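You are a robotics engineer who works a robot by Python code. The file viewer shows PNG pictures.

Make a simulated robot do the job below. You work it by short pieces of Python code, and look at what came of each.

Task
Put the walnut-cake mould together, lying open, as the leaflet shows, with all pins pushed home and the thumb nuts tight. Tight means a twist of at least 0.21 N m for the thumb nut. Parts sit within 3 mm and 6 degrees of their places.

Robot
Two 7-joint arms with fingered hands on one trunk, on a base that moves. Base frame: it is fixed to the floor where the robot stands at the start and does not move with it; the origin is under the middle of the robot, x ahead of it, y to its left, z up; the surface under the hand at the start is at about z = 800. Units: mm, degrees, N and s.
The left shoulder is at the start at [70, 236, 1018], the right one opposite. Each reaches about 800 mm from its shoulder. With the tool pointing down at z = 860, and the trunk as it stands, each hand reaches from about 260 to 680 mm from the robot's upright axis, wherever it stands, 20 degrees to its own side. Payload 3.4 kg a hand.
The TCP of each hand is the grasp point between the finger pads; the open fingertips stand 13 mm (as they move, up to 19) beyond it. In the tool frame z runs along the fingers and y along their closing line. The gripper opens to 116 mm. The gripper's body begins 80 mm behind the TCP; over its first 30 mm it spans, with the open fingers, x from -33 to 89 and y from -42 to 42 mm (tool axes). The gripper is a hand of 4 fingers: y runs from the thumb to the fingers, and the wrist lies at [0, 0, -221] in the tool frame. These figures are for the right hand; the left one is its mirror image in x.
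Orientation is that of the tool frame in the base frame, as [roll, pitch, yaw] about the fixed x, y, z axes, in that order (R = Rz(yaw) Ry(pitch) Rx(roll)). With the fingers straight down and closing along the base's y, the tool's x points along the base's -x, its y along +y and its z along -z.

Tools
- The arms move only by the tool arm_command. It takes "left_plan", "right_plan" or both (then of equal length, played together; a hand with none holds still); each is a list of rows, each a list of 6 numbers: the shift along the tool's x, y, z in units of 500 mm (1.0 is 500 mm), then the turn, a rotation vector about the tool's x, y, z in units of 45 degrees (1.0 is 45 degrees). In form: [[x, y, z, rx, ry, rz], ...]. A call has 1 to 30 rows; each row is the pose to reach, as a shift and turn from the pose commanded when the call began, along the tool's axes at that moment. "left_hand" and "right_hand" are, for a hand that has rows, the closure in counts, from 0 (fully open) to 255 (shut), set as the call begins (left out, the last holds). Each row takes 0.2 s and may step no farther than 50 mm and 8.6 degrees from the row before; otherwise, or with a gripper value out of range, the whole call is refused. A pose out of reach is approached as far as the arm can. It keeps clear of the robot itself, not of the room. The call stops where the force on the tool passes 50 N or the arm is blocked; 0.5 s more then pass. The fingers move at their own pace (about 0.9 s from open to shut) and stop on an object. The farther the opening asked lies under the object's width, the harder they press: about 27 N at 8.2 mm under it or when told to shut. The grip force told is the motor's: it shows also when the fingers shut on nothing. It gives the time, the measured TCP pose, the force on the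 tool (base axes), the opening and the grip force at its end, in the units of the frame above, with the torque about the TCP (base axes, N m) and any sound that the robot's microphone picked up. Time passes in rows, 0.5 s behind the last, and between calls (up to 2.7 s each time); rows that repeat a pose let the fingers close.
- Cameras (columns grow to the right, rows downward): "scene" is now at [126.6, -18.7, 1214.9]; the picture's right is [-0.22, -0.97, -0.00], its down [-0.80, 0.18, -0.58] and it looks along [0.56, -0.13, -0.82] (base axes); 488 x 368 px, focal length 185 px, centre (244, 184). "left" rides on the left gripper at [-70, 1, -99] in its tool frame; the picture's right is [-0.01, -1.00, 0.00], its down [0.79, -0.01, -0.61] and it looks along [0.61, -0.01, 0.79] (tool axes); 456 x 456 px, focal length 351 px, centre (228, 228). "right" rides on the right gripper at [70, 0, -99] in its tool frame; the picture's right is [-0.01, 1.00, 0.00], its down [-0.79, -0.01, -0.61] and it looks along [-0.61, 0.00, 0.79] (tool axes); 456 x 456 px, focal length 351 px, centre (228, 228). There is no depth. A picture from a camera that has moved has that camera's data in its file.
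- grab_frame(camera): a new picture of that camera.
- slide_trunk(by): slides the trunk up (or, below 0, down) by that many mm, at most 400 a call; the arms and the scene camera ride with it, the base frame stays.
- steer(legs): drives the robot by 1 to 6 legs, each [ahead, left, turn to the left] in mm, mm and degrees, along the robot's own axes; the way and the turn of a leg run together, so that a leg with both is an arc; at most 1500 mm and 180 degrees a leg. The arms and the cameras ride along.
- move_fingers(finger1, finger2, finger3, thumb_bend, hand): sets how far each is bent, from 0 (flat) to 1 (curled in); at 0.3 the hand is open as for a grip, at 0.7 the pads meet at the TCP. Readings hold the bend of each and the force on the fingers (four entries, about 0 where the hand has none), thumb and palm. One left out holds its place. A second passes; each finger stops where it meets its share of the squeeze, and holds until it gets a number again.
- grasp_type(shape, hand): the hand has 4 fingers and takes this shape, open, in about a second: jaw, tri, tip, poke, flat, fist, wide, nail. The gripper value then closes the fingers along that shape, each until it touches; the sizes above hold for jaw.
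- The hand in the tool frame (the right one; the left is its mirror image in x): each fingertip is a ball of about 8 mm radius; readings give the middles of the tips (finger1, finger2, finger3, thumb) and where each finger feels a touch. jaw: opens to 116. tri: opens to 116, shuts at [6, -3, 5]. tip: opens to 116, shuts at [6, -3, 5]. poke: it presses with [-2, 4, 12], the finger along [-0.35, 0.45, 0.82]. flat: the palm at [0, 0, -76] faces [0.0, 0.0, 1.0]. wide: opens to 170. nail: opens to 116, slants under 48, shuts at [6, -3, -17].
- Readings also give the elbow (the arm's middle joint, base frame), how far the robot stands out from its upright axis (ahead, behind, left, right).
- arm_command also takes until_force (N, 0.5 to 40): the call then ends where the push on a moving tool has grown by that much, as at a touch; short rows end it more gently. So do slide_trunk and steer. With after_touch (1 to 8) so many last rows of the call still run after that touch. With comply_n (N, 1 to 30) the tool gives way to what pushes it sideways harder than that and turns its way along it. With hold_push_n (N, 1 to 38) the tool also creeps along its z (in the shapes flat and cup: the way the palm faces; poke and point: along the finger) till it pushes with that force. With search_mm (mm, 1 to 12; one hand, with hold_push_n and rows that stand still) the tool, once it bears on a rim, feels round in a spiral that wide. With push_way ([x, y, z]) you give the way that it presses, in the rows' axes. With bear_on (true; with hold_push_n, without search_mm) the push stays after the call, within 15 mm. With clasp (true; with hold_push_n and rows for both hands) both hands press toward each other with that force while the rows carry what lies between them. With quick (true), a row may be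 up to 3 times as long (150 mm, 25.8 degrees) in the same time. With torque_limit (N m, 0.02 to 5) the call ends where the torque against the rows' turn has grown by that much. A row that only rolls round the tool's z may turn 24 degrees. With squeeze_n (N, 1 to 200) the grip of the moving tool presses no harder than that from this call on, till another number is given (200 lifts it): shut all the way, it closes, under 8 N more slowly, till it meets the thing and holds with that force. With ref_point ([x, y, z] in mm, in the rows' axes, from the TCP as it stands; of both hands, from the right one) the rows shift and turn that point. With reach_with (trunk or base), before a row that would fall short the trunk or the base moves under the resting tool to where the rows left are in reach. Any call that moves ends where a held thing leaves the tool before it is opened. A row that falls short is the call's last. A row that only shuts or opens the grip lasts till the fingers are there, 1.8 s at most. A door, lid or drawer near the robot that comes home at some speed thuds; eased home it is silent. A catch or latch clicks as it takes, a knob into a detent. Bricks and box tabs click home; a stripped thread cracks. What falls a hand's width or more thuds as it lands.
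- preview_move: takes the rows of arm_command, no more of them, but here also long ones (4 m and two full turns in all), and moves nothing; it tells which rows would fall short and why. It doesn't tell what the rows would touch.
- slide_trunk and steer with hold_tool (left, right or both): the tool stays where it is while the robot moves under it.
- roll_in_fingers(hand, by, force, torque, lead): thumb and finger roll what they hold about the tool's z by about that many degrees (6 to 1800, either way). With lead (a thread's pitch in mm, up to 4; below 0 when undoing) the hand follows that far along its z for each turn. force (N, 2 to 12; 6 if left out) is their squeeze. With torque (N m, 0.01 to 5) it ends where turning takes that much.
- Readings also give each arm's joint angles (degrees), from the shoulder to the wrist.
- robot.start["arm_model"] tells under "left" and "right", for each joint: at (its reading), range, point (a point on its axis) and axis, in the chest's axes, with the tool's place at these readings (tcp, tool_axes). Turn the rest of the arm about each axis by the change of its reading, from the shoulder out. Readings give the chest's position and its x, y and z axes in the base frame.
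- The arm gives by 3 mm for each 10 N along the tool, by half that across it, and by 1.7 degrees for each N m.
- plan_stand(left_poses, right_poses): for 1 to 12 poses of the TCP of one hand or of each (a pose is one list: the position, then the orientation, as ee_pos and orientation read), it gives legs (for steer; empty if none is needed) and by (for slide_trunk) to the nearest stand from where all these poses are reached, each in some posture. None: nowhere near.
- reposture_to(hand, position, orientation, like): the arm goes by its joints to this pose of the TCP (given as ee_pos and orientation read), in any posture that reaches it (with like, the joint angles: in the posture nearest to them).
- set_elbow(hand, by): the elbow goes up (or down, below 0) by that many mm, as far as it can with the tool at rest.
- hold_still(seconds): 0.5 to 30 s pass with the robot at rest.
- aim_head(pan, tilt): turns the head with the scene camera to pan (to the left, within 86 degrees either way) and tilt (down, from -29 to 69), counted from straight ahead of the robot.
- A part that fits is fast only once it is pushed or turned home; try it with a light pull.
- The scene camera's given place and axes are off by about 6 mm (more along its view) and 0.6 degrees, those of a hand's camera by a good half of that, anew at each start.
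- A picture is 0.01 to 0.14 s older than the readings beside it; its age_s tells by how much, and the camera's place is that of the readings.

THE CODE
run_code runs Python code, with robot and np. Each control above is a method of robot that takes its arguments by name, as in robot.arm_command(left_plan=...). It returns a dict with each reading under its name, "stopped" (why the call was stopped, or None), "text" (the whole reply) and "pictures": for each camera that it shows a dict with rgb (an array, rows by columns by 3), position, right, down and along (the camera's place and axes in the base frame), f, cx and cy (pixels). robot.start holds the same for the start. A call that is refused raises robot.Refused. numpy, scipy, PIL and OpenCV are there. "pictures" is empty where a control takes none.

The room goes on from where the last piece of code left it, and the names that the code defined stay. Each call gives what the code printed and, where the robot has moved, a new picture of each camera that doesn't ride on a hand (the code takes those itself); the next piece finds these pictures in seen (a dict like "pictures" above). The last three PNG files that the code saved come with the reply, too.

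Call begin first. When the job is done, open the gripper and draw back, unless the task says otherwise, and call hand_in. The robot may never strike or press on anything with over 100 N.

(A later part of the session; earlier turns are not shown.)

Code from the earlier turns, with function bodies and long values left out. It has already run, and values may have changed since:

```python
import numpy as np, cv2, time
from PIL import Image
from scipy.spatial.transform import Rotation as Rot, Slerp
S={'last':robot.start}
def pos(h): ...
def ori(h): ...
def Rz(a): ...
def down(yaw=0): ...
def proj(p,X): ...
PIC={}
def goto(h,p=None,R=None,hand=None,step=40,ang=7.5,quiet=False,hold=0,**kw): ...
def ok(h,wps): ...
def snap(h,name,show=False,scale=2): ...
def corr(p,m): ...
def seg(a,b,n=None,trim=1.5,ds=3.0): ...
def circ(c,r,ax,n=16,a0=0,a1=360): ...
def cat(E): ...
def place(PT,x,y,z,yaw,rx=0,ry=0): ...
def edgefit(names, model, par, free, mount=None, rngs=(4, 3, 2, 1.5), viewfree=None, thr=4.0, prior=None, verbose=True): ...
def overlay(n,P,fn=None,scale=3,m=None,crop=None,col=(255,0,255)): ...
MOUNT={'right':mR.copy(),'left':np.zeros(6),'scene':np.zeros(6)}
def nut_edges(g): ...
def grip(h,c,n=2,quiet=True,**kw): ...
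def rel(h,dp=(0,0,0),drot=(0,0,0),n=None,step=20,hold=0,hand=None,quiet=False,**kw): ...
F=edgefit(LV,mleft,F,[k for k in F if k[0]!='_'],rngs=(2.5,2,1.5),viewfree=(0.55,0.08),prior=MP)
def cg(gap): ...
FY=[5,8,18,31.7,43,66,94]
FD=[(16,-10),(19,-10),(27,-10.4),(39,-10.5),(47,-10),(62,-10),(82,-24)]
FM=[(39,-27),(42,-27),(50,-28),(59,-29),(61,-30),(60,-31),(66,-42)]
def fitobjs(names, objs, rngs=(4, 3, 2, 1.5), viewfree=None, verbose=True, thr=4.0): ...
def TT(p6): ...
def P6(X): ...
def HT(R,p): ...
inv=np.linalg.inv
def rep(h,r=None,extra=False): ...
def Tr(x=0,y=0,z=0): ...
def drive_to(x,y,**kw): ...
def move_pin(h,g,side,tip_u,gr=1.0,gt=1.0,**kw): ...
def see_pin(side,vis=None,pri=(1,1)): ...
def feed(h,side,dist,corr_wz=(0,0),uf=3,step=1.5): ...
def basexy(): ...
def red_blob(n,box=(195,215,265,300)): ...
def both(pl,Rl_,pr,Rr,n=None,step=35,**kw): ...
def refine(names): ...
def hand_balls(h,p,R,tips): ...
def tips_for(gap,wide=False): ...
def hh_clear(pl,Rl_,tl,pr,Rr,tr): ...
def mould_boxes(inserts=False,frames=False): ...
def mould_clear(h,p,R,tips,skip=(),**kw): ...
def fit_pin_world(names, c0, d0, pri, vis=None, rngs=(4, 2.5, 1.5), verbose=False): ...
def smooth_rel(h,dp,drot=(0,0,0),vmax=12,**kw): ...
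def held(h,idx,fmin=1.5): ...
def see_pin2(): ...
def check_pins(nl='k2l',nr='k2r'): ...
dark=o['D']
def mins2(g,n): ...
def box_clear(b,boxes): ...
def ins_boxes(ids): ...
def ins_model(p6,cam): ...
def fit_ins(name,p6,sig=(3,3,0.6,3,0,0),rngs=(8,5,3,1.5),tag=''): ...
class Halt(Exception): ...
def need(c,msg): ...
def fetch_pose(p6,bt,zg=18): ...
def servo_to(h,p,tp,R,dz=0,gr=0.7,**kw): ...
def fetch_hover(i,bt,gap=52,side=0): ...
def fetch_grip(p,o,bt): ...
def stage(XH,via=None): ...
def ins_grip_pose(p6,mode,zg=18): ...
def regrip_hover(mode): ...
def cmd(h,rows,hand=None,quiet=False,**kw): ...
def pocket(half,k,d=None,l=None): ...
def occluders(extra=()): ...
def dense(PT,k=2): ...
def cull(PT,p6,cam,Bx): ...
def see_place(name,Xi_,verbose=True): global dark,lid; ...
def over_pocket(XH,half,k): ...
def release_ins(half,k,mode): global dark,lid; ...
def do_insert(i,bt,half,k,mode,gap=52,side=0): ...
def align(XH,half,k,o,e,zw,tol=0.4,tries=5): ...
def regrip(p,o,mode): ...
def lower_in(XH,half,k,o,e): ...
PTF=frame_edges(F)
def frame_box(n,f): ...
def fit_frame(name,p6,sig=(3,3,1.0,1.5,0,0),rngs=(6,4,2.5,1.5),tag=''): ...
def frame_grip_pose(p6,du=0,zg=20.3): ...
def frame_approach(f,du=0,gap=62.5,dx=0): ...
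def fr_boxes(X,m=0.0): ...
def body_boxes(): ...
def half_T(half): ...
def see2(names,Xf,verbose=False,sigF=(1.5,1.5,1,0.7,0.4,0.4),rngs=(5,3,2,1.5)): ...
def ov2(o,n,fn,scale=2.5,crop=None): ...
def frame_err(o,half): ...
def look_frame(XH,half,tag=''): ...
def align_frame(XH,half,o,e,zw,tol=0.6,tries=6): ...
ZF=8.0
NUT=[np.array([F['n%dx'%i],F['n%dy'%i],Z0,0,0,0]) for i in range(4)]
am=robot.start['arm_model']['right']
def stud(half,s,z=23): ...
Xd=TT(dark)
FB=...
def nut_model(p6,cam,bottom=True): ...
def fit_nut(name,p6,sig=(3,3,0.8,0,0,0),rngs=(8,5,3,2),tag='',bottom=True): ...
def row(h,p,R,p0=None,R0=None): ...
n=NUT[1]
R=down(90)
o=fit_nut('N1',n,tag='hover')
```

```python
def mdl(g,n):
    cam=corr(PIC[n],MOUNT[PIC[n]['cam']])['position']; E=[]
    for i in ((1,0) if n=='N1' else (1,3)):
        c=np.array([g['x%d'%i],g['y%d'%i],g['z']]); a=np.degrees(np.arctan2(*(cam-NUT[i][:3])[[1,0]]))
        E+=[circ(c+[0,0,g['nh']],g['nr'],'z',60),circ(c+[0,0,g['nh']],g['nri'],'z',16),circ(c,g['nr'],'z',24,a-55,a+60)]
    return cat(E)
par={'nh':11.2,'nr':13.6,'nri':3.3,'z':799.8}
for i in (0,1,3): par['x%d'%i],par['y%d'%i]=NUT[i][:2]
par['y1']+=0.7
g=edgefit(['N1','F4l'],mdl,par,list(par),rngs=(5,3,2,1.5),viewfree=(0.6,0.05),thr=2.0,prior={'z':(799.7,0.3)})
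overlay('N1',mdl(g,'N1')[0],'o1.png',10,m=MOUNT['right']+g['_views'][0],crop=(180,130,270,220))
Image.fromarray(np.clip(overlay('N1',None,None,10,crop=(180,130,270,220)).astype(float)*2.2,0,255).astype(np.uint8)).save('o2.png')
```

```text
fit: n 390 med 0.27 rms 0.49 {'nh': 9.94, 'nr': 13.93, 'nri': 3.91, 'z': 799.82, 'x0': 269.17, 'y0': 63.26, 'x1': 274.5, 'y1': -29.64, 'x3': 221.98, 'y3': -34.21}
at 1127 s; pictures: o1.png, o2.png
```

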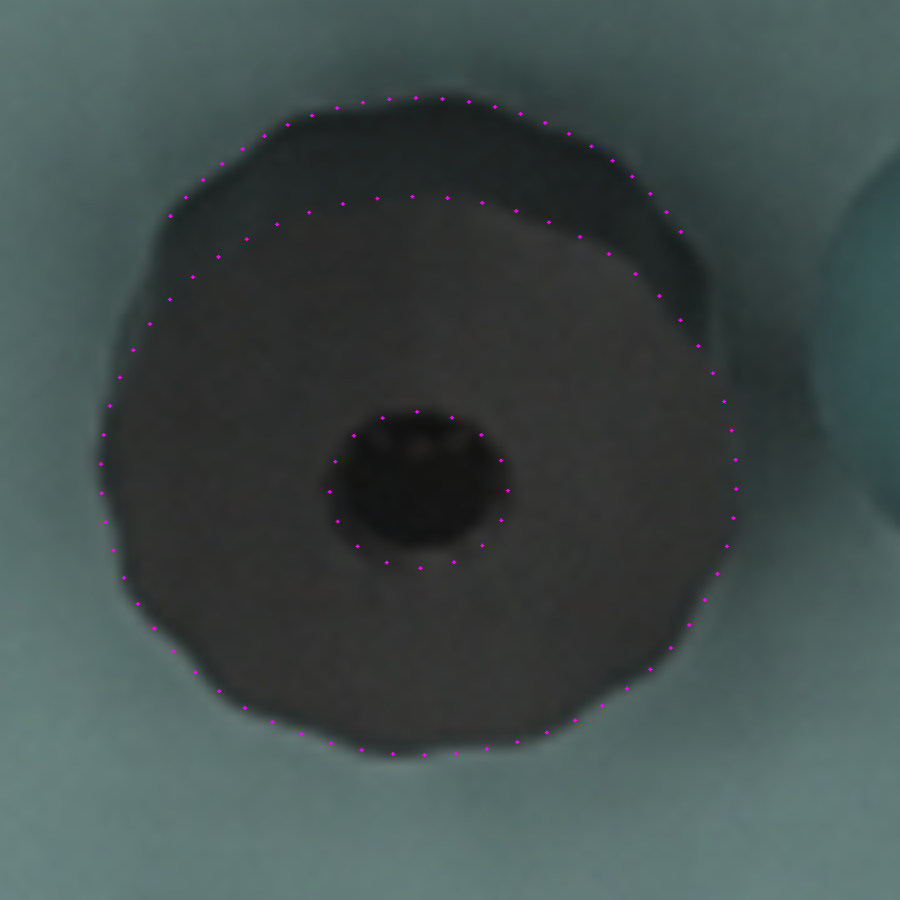

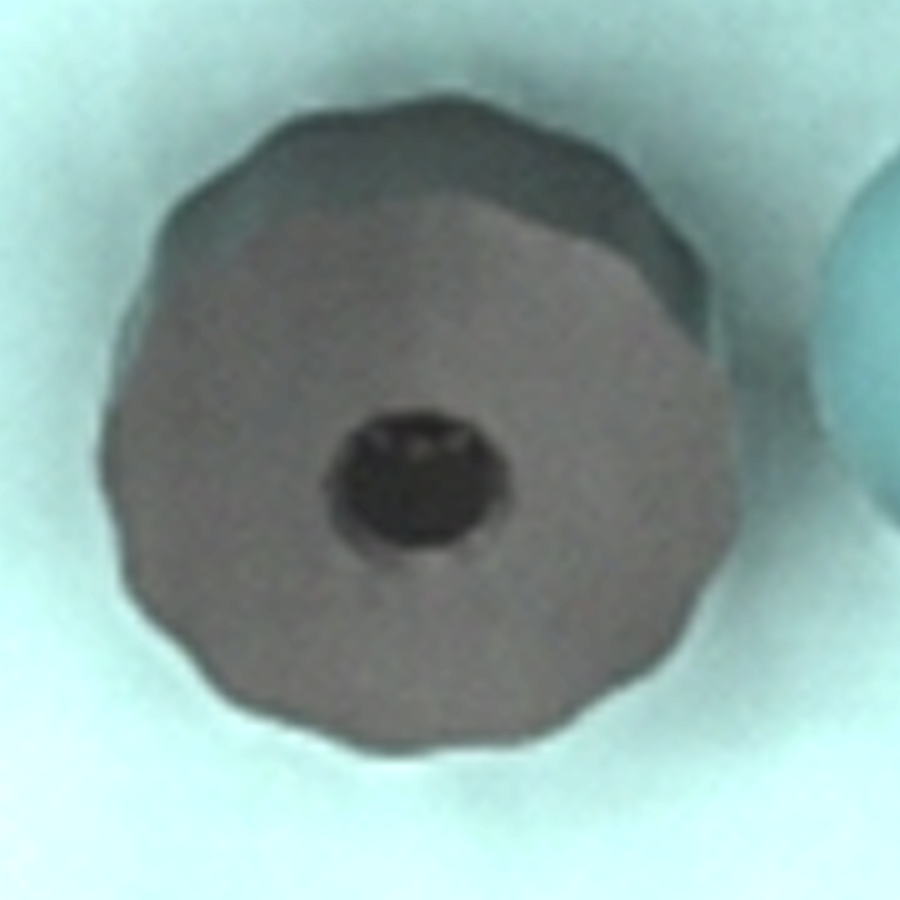

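```python
F['nh'],F['nr'],F['nri']=10.0,13.95,3.9
ZT=799.75
for n_ in NUT: n_[2]=ZT
NUT[1][:2]=[274.6,-29.6]; NUT[3][:2]=[222.3,-34.4]; NUT[0][:2]=[269.5,62]; NUT[2][:2]=[222.6,35]
def nut_down(n,R,gap=20,off=(0,0,0)):
    off=R@np.array(off,float)
    r=goto('right',n[:3]+[0,0,27]-off,R,hand=cg(gap),step=10,until_force=3,quiet=True); need(not r['stopped'],'touch')
    for k in range(5):
        p=snap('right','N1'); o=fit_nut('N1',n,tag='hover'); need(o['good'],'bad fit')
        e=o['N'][:3]+[0,0,27]-off-p['tcp']; print('   e',e)
        if np.abs(e[:2]).max()<0.8: break
        rel('right',e*0.65,quiet=True,until_force=3)
    r=rel('right',[0.6*e[0],0.6*e[1],e[2]-16],n=16,until_force=2,quiet=True)
    p=snap('right','N1'); o=fit_nut('N1',n,tag='down'); print('   e',o['N'][:3]-off-p['tcp'],r['stopped']); rep('right')
    overlay('N1',o['_P'],'o1.png',5,crop=(110,110,330,300)); return p,o
p,o=nut_down(NUT[1],down(90))
```

```text
nut hover [275.03 -28.63 799.35   0.     0.     0.  ] shift [ 0.4  1.  -0.4  0.   0.   0. ] n 62 / 69 med 0.36 
   e [1.06 2.06 0.31]
  nut hover [274.93 -28.76 800.99   0.     0.     0.  ] shift [0.3 0.8 1.2 0.  0.  0. ] n 56 / 62 med 0.32 
   e [0.23 0.2  0.25]
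  nut down [275.51 -28.41 800.47   0.     0.     0.  ] shift [0.9 1.2 0.7 0.  0.  0. ] n 56 / 66 med 0.37 
   e [  0.3   -0.25 -13.08] stopped in row 16 (right hand): the force on the tool changed by as much as was asked; the commanded pose now lies on the row's line, as far along as the tool got
right t 1134.0 pos [275.4, -28.3, 814.2] ori [-179.9, -0.1, -90.1] F [0.16, 0.38, 3.33] M [-0.03, -0.05, -0.03] gap 19.5 gf 0.1 ff [0.4, 0.5, 0.0, 0.0, 2.2, 0.0]
at 1134 s; pictures: scene, o1.png
```

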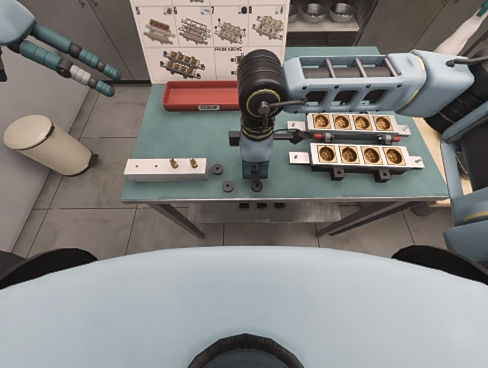

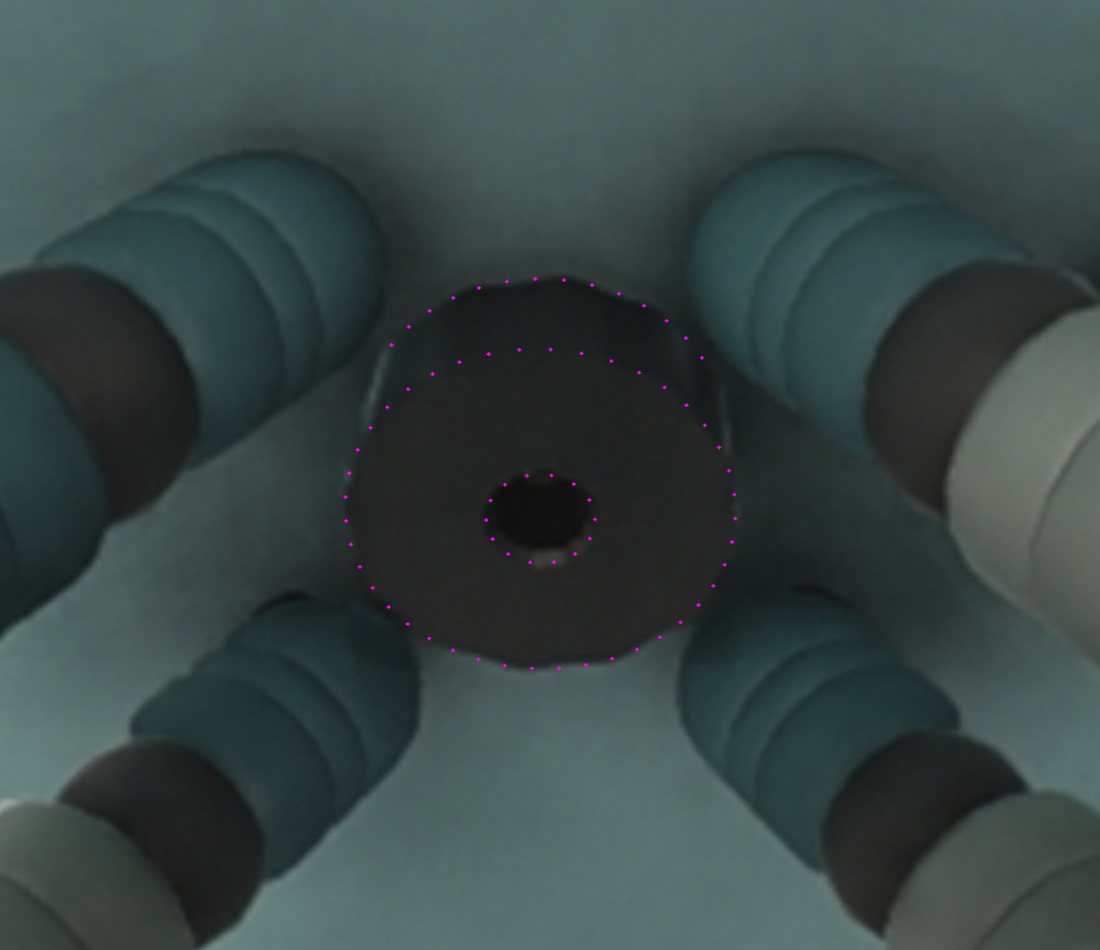

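```python
r=grip('right',255,6,quiet=False,squeeze_n=8); print(r['right_fingertips'],r.get('right_touch'))
p=snap('right','N2'); overlay('N2',None,'o1.png',5,crop=(110,110,330,300))
if held('right',(0,1,2,4),1.0):
    smooth_rel('right',[0,0,8],vmax=3,quiet=True)
    p=snap('right','N2'); rep('right'); o=fit_nut('N2',o['N']+[0,0,8,0,0,0],sig=(2,2,1.5,0,2,2),tag='lifted',rngs=(5,3,2)); overlay('N2',o['_P'],'o2.png',5,crop=(110,110,330,300))
    XH=inv(HT(p['R'],p['tcp']))@TT(o['N']); print(XH[:3,3],XH[:3,2])
```

```text
right t 1135.8 pos [275.3, -28.5, 813.6] ori [-180.0, -0.1, -90.1] F [-0.55, -0.05, 1.46] M [0.01, 0.01, 0.0] gap 0.0 gf 8.1 ff [0.0, 0.0, 0.0, 0.0, 0.0, 0.1] 
[[19.1, 6.1, 3.3], [-19.2, 6.0, 4.9], [-18.9, -5.9, 4.6], [19.3, -5.4, 3.4]] None
at 1136 s; pictures: scene, o1.png
```

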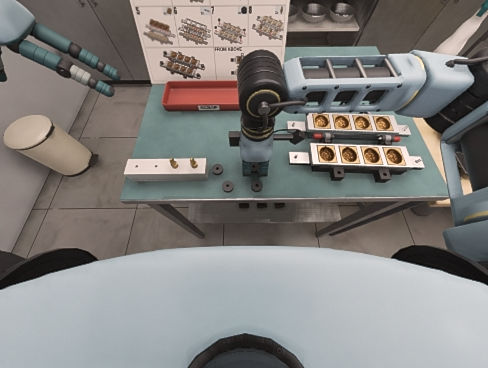

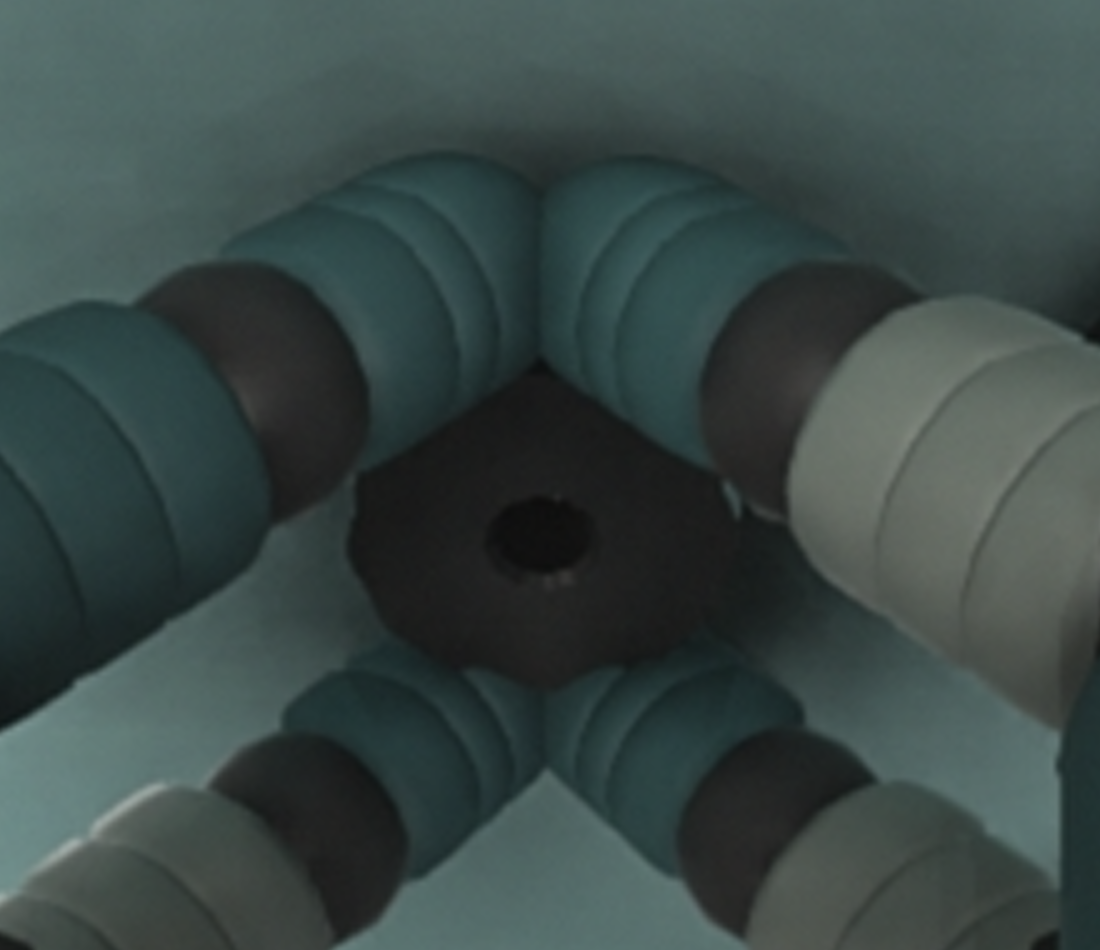

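```python
grip('right',cg(38),4); rel('right',[0,0,14],step=5,quiet=True)
p=snap('right','N1'); o=fit_nut('N1',NUT[1]+[0,2,0,0,0,0],tag='after'); NUT[1][:2]=o['N'][:2]
p,o=nut_down(NUT[1],down(90),gap=36,off=(19,0,0))
```

```text
nut after [276.05 -26.94 800.29   0.     0.     0.  ] shift [1.5 0.7 0.5 0.  0.  0. ] n 60 / 70 med 0.35 
  nut hover [275.51 -27.46 800.61   0.     0.     0.  ] shift [-0.5 -0.5  0.9  0.   0.   0. ] n 65 / 70 med 0.45 
   e [0.18 1.51 0.76]
  nut hover [275.16 -27.32 800.29   0.     0.     0.  ] shift [-0.9 -0.4  0.5  0.   0.   0. ] n 63 / 70 med 0.41 
   e [-0.74  0.01 -0.16]
  nut down [274.62 -28.04 800.28   0.     0.     0.  ] shift [-1.4 -1.1  0.5  0.   0.   0. ] n 62 / 70 med 0.50 
   e [ -0.64   0.14 -13.13] stopped in row 16 (right hand): the force on the tool changed by as much as was asked; the commanded pose now lies on the row's line, as far along as the tool got
right t 1147.0 pos [275.2, -8.2, 814.6] ori [-180.0, 0.4, -89.7] F [0.03, -0.18, 1.65] M [-0.02, -0.03, -0.01] gap 34.5 gf 0.1 ff [0.4, 0.0, 0.1, 0.1, 0.9, 0.0]
at 1147 s; pictures: scene, o1.png
```

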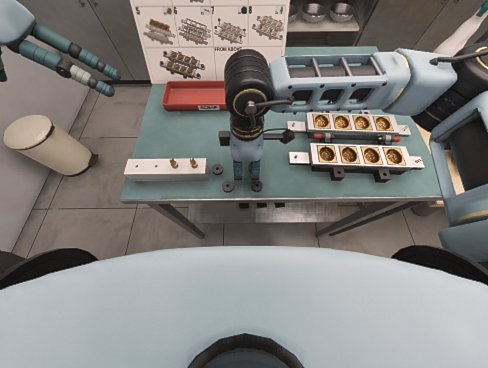

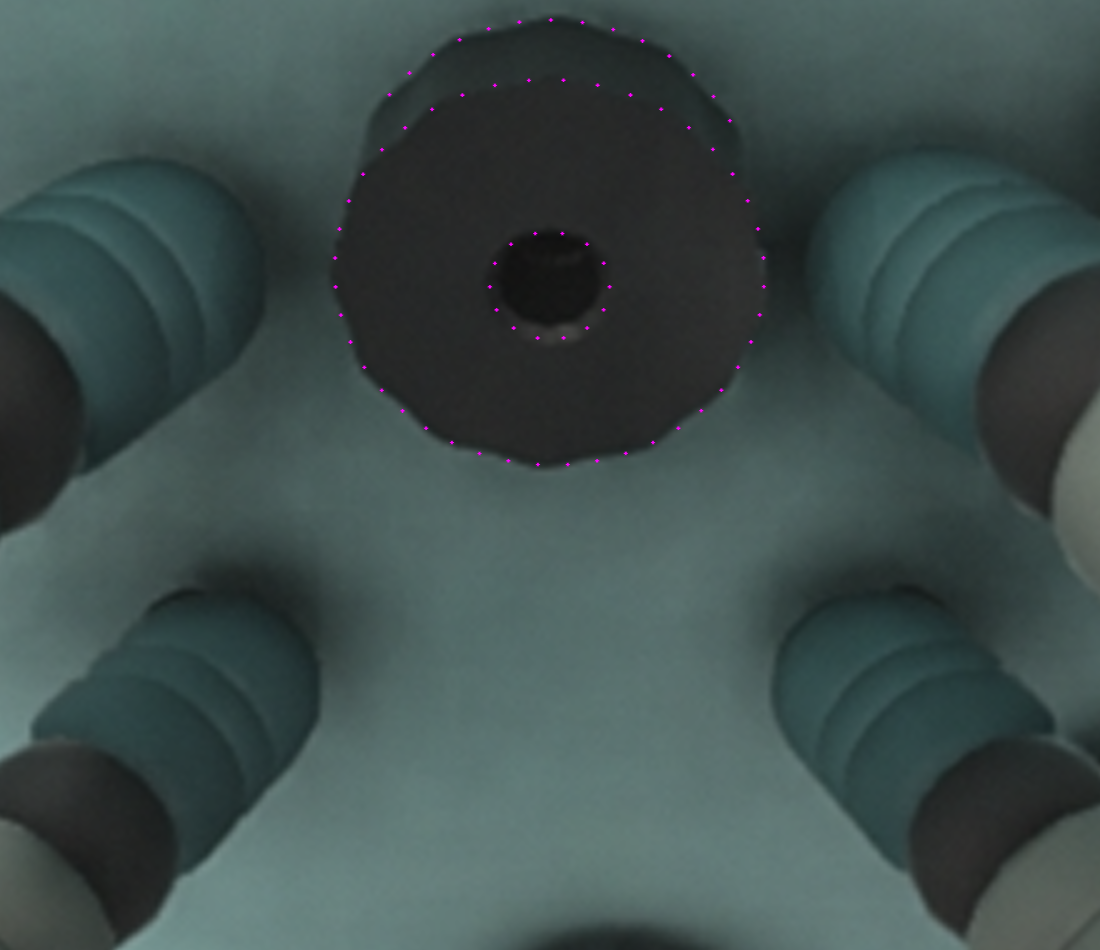

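```python
r=grip('right',cg(14),7,quiet=False,squeeze_n=6); print(r['right_fingertips'],r.get('right_touch'))
p=snap('right','N2'); rep('right'); overlay('N2',None,'o1.png',5,crop=(110,100,330,300))
if held('right',(0,4),1.0):
    smooth_rel('right',[0,0,8],vmax=3,quiet=True)
    p=snap('right','N2'); rep('right'); print(S['last'].get('right_touch')); o=fit_nut('N2',o['N']+[0,0,8,0,0,0],sig=(2,2,1.5,0,3,3),tag='lifted',rngs=(5,3,2)); overlay('N2',o['_P'],'o2.png',5,crop=(110,100,330,300))
    XH=inv(HT(p['R'],p['tcp']))@TT(o['N']); print(XH[:3,3],XH[:3,2])
```

```text
right t 1148.9 pos [274.9, -8.2, 814.7] ori [179.9, 0.4, -89.7] F [0.08, 0.02, 0.31] M [0.05, 0.03, 0.0] gap 22.0 gf 6.1 ff [4.9, 0.1, 0.0, 0.0, 4.5, 0.0] 
[[19.4, 19.4, 3.9], [-18.8, 9.6, 2.9], [-18.9, -10.3, 2.1], [17.8, -20.0, 3.9]] [[19.0, 13.8, 3.8], None, None, [20.2, -14.0, 4.7]]
right t 1149.5 pos [274.9, -8.2, 814.7] ori [179.9, 0.4, -89.7] F [0.02, 0.17, -0.07] M [-0.02, -0.01, -0.02] gap 22.0 gf 5.4 ff [4.9, 0.1, 0.0, 0.0, 4.6, 0.0] 
right t 1151.4 pos [274.0, -8.8, 822.2] ori [179.9, 0.4, -89.7] F [0.04, 0.34, -0.44] M [0.01, -0.01, -0.01] gap 22.0 gf 5.8 ff [4.9, 0.1, 0.1, 0.1, 4.5, 0.1] 
[[19.2, 12.9, 3.9], None, None, [20.4, -13.7, 5.1]]
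  nut lifted [275.71 -28.2  807.8    0.     0.87  -0.37] shift [ 1.1 -0.2 -0.5  0.   0.9 -0.4] n 57 / 58 med 0.43 
[19.27 -1.05 13.34] [ 0.01  0.01 -1.  ]
at 1151 s; pictures: scene, o1.png, o2.png
```

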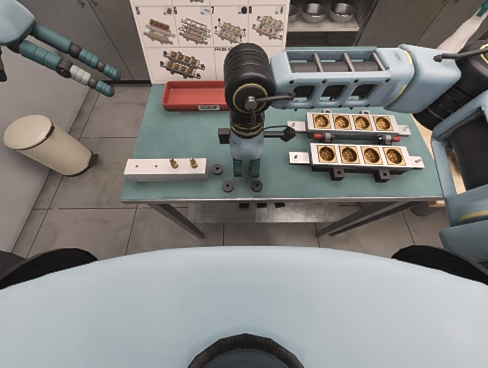

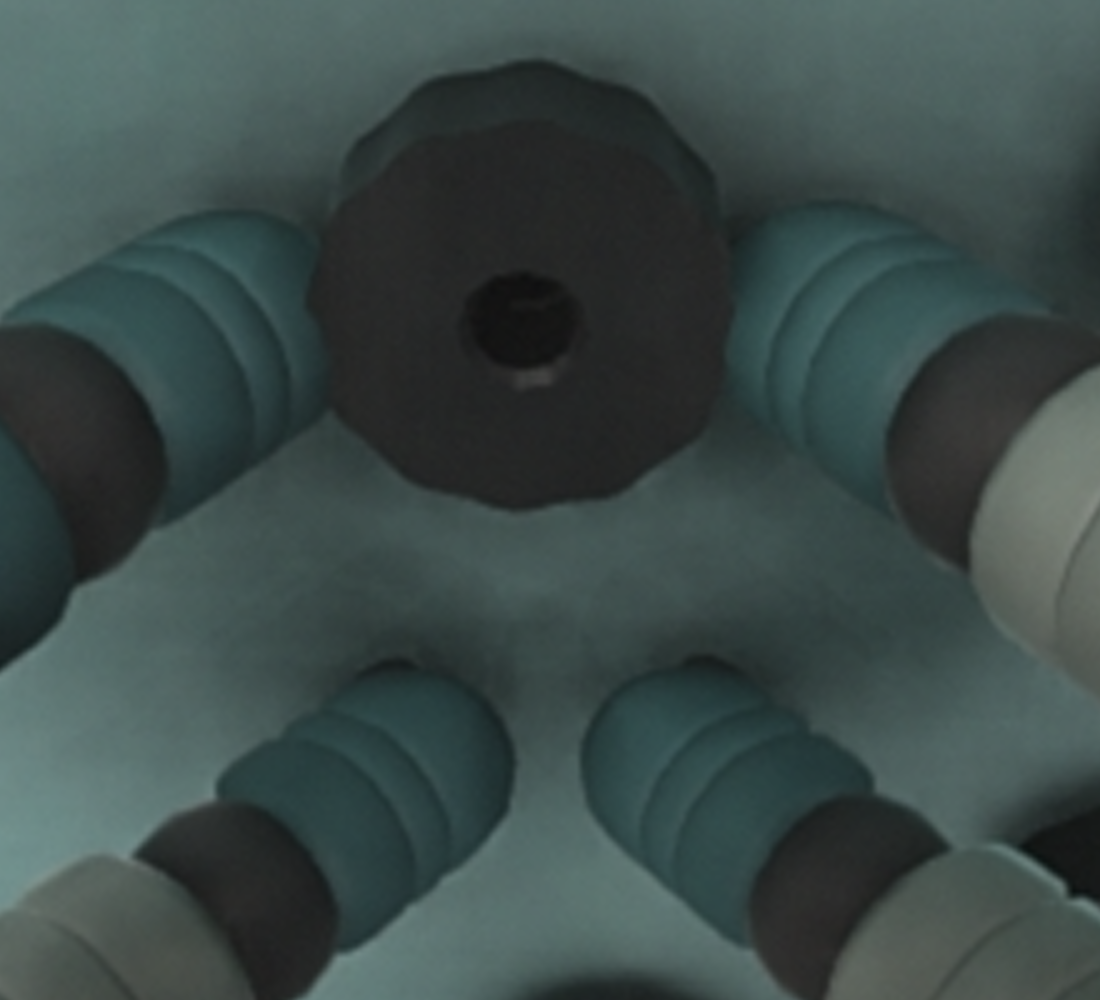

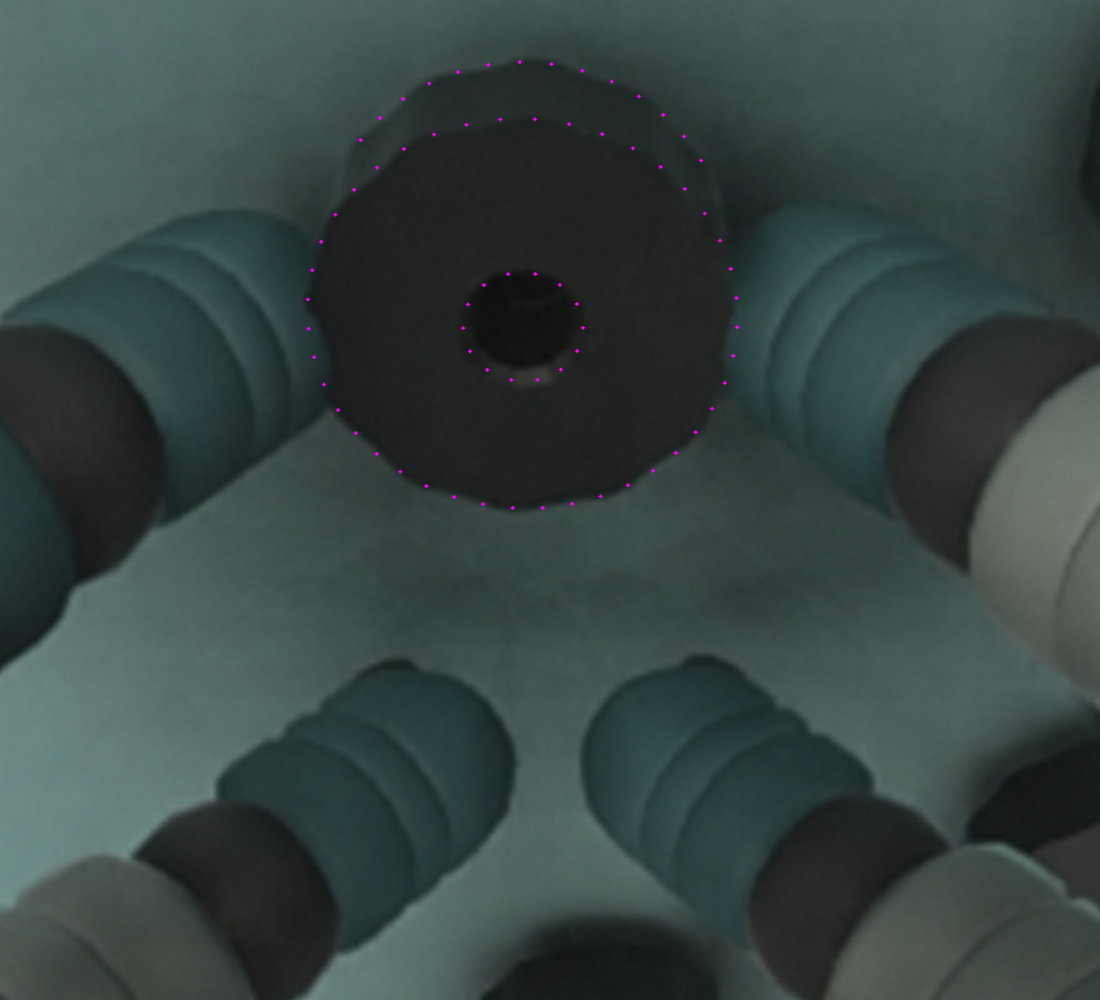

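```python
smooth_rel('right',[0,0,54],vmax=8,quiet=True); need(held('right',(0,4),2),'lost')
Rw=down(90+dark[3]); tp=stud('D',1,23+36)-Rw@XH[:3,3]
smooth_rel('right',tp-pos('right'),Rot.from_matrix(Rw@ori('right').T).as_rotvec(degrees=True),vmax=14,quiet=True); need(held('right',(0,4),2),'lost')
p=snap('right','N3'); rep('right'); print(S['last']['right_joint angles'])
o=fit_nut('N3',P6(HT(p['R'],p['tcp'])@XH)*[1,1,1,0,0,0],sig=(2,2,1,0,3,3),tag='held',rngs=(5,3,2))
Pst=np.array([stud('D',1,z) for z in (10,23)])
overlay('N3',np.vstack([o['_P'],Pst,place(PTF,*P6(TT(dark)@Tr(0,0,8)))[0]]),'o1.png',2.5)
```

```text
right t 1157.7 pos [300.2, -117.4, 872.5] ori [-179.9, 0.0, -92.8] F [-0.05, 0.07, -0.39] M [0.0, -0.01, 0.0] gap 22.3 gf 5.8 ff [5.6, 0.0, 0.1, 0.1, 5.2, 0.0] 
[92.2, 43.5, -80.6, 122.7, -82.9, 98.3, 82.5]
  nut held [ 301.1  -136.7   858.64   -0.      0.66    1.68] shift [ 0.4  0.2 -0.4  0.   0.7  1.7] n 54 / 57 med 0.46
at 1158 s; pictures: scene, o1.png
```

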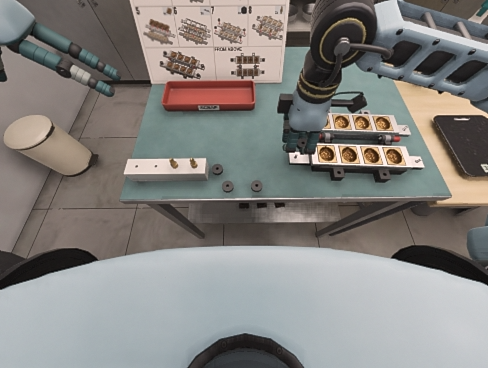

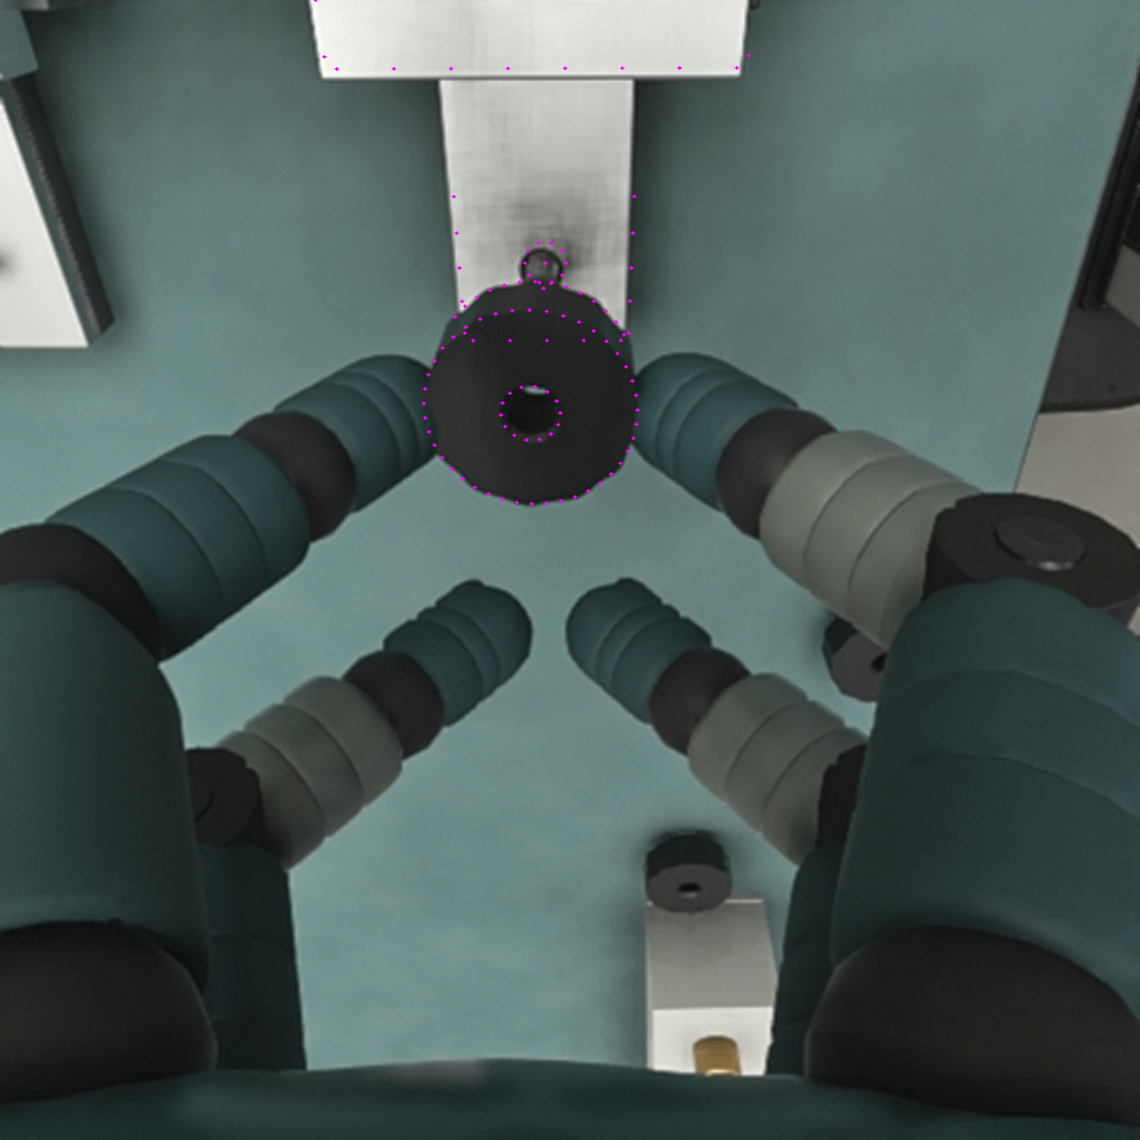

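```python
FOFF={('D',1):(0.1,0.34),('D',-1):(0.8,0.34),('L',1):(0.68,0.28),('L',-1):(-0.65,0.28)}
def end_T(half,s): return half_T(half)@Tr(0,s*152,0)@HT(Rz(0 if s>0 else 180),np.zeros(3))   # +y points outward
def end_model(half,s):
    zt,ze=ZF+F['fH'],ZF+F['fez']
    E=[seg([-29.6,-34.2,zt],[29.6,-34.2,zt],20),seg([-15.8,14.9,ze],[15.8,14.9,ze],10),circ([0,0,ze],3.76,'z',10),seg([-25.8,-48.7,zt],[25.8,-48.7,zt],12)]
    for k in (-1,1): E+=[seg([k*29.6,-75,zt],[k*29.6,-34.2,zt],14),seg([k*15.8,-33,ze],[k*15.8,14.9,ze],20)]
    P,Tn=cat(E); return P+np.array([*FOFF[half,s],0])*s,Tn
def see_nut(name,half,s,Xn,sigN=(1.5,1.5,0.3,0,2,2),rngs=(5,3,2),tag='',verbose=True):
    p=PIC[name]; cam=corr(p,MOUNT[p['cam']])['position']; XE=end_T(half,s); e6=P6(XE)
    ax=Xn[:3,2]; n6=np.array([*Xn[:3,3],0,-np.degrees(np.arcsin(ax[1])),np.degrees(np.arcsin(ax[0]))])
    Bx=[(Xn[:3,3]+5*ax,Rz(a),(15,6.2,5.8)) for a in (0,45,90,135)]+[((XE@[0,-45,25,1])[:3],XE[:3,:3],(29.2,10.5,5.6))]
    o=fitobjs([name],{'E':(cull(end_model(half,s),e6,cam,Bx),e6,(1.5,1.5,0.4,0.4,0,0)),'N':(nut_model(n6,cam),n6,sigN)},rngs=rngs,verbose=False,thr=2.5)
    o['d']=o['N'][:3]-o['E'][:3]
    if verbose: print('  nut',tag,'vs stud',o['d'],'tilt',o['N'][4:],'E shift',(o['E']-e6)[:4].round(1),'n',o['_n'],'med %.2f'%o['_med'])
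    return o
def look_nut(half,s,XH,tag='',**kw):
    p=snap('right','N3'); return p,see_nut('N3',half,s,HT(p['R'],p['tcp'])@XH,tag=tag,**kw)
o=see_nut('N3','D',1,HT(p['R'],p['tcp'])@XH); overlay('N3',o['_P'],'o1.png',8,crop=(150,70,280,210))
r=rel('right',[-0.7*o['d'][0],-0.7*o['d'][1],26.5-o['d'][2]],step=3,until_force=2,quiet=True); need(not r['stopped'],'touch')
for it in range(4):
    p,o=look_nut('D',1,XH,'near')
    if np.hypot(*o['d'][:2])<0.6: break
    rel('right',[-0.6*o['d'][0],-0.6*o['d'][1],0],quiet=True,until_force=2)
overlay('N3',o['_P'],'o2.png',4,crop=(60,0,380,280))
```

```text
nut  vs stud [-0.52 -0.36 58.53] tilt [0.63 1.43] E shift [ 0.7  0.6 -0.   0.1] n 119 med 0.24
  nut near vs stud [ 0.55 -0.77 26.77] tilt [-0.05  1.62] E shift [ 0.5 -0.6 -0.2  0.2] n 96 med 0.27
  nut near vs stud [-0.49 -0.08 26.9 ] tilt [-0.19  0.88] E shift [ 0.1 -0.2  0.1  0.2] n 97 med 0.30
at 1162 s; pictures: scene, o1.png, o2.png
```

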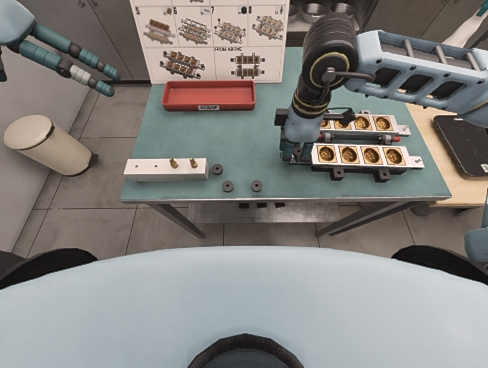

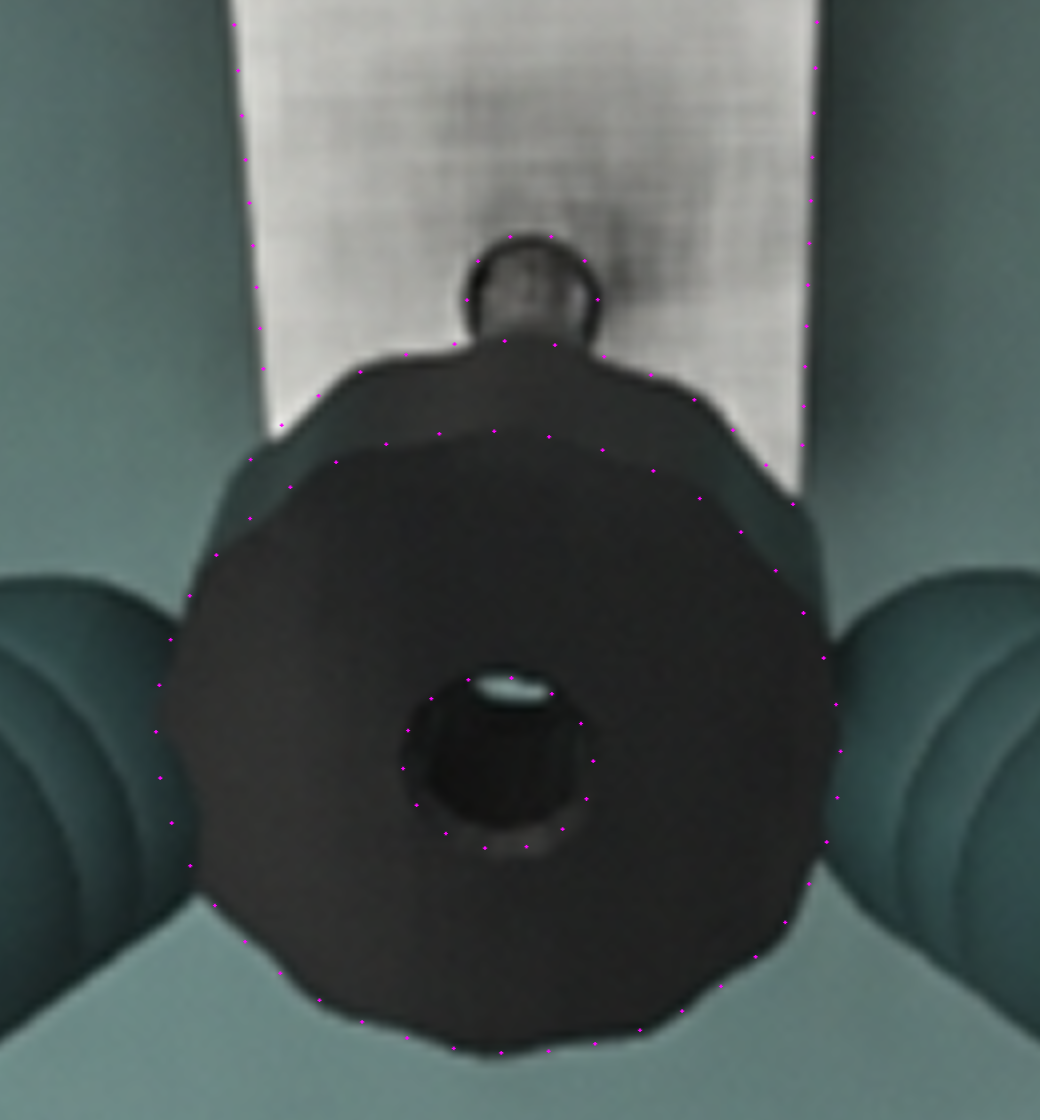

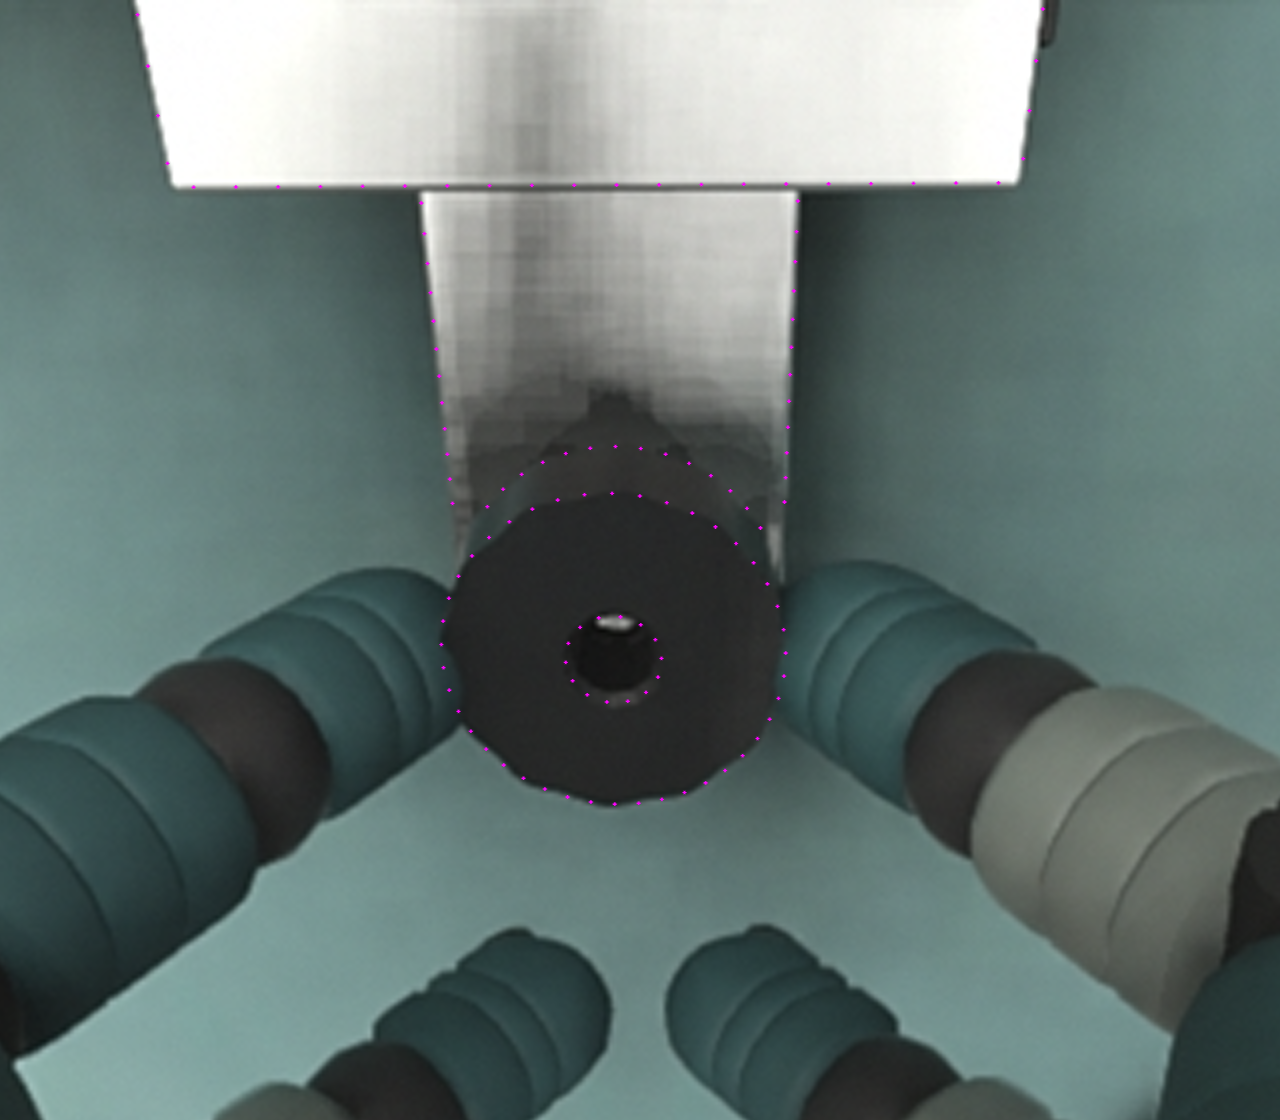

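```python
r=rel('right',[0.2,0,-14],n=20,until_force=1.5,quiet=False); print(r['text'][:400])
p,o=look_nut('D',1,XH,'touch',sigN=(1.5,1.5,1,0,3,3)); rep('right'); print(S['last']['right_fingertips'],S['last'].get('right_touch'))
overlay('N3',o['_P'],'o2.png',4,crop=(60,0,380,280))
```

```text
right t 1165.5 pos [300.8, -118.2, 832.1] ori [-179.9, 0.0, -92.8] F [1.1, 1.6, -0.9] M [0.02, -0.01, 0.04] gap 22.0 gf 5.7 ff [4.9, 0.0, 0.0, 0.1, 5.3, 0.1] STOP: stopped in row 14 (right hand): the force on the tool changed by as much as was asked; the commanded pose now lies on the row's line, as far along as the tool got
t: 1165.5
left_ee_pos: [312.9, 298.5, 1001.7]
left_orientation: [179.8, -0.1, 179.9]
left_wrist_force: [-0.4, 0.3, 0.0]
left_moment: [0.01, -0.01, -0.02]
left_finger_gap: 169.7
left_finger_force: 0.1
left_shape: wide
left_bend: [0.0, 0.0, 0.0, 0.0]
left_finger forces: [0.0, 0.0, 0.0, 0.1, 0.0, 0.0]
left_fingertips: [[-19.0, 93.5, -13.1], [19.1, 95.0, -14.7], [18.9, -95.5, -13.7], [-19.1, -95.5, -1
  nut touch vs stud [ 0.05  1.14 18.  ] tilt [4.08 0.51] E shift [0.9 0.3 0.7 0.3] n 106 med 0.31
right t 1166.0 pos [301.6, -116.8, 832.7] ori [-179.9, -0.1, -92.8] F [0.47, 1.12, -0.62] M [0.02, -0.01, -0.03] gap 22.0 gf 6.2 ff [5.6, 0.1, 0.1, 0.1, 5.5, 0.0] 
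[[19.3, 17.5, 3.7], [-18.8, 9.6, 2.9], [-18.9, -10.3, 2.1], [18.0, -20.1, 5.0]] [[17.9, 13.3, 3.2], None, None, [20.6, -15.0, 5.5]]
at 1166 s; pictures: scene, o2.png
```

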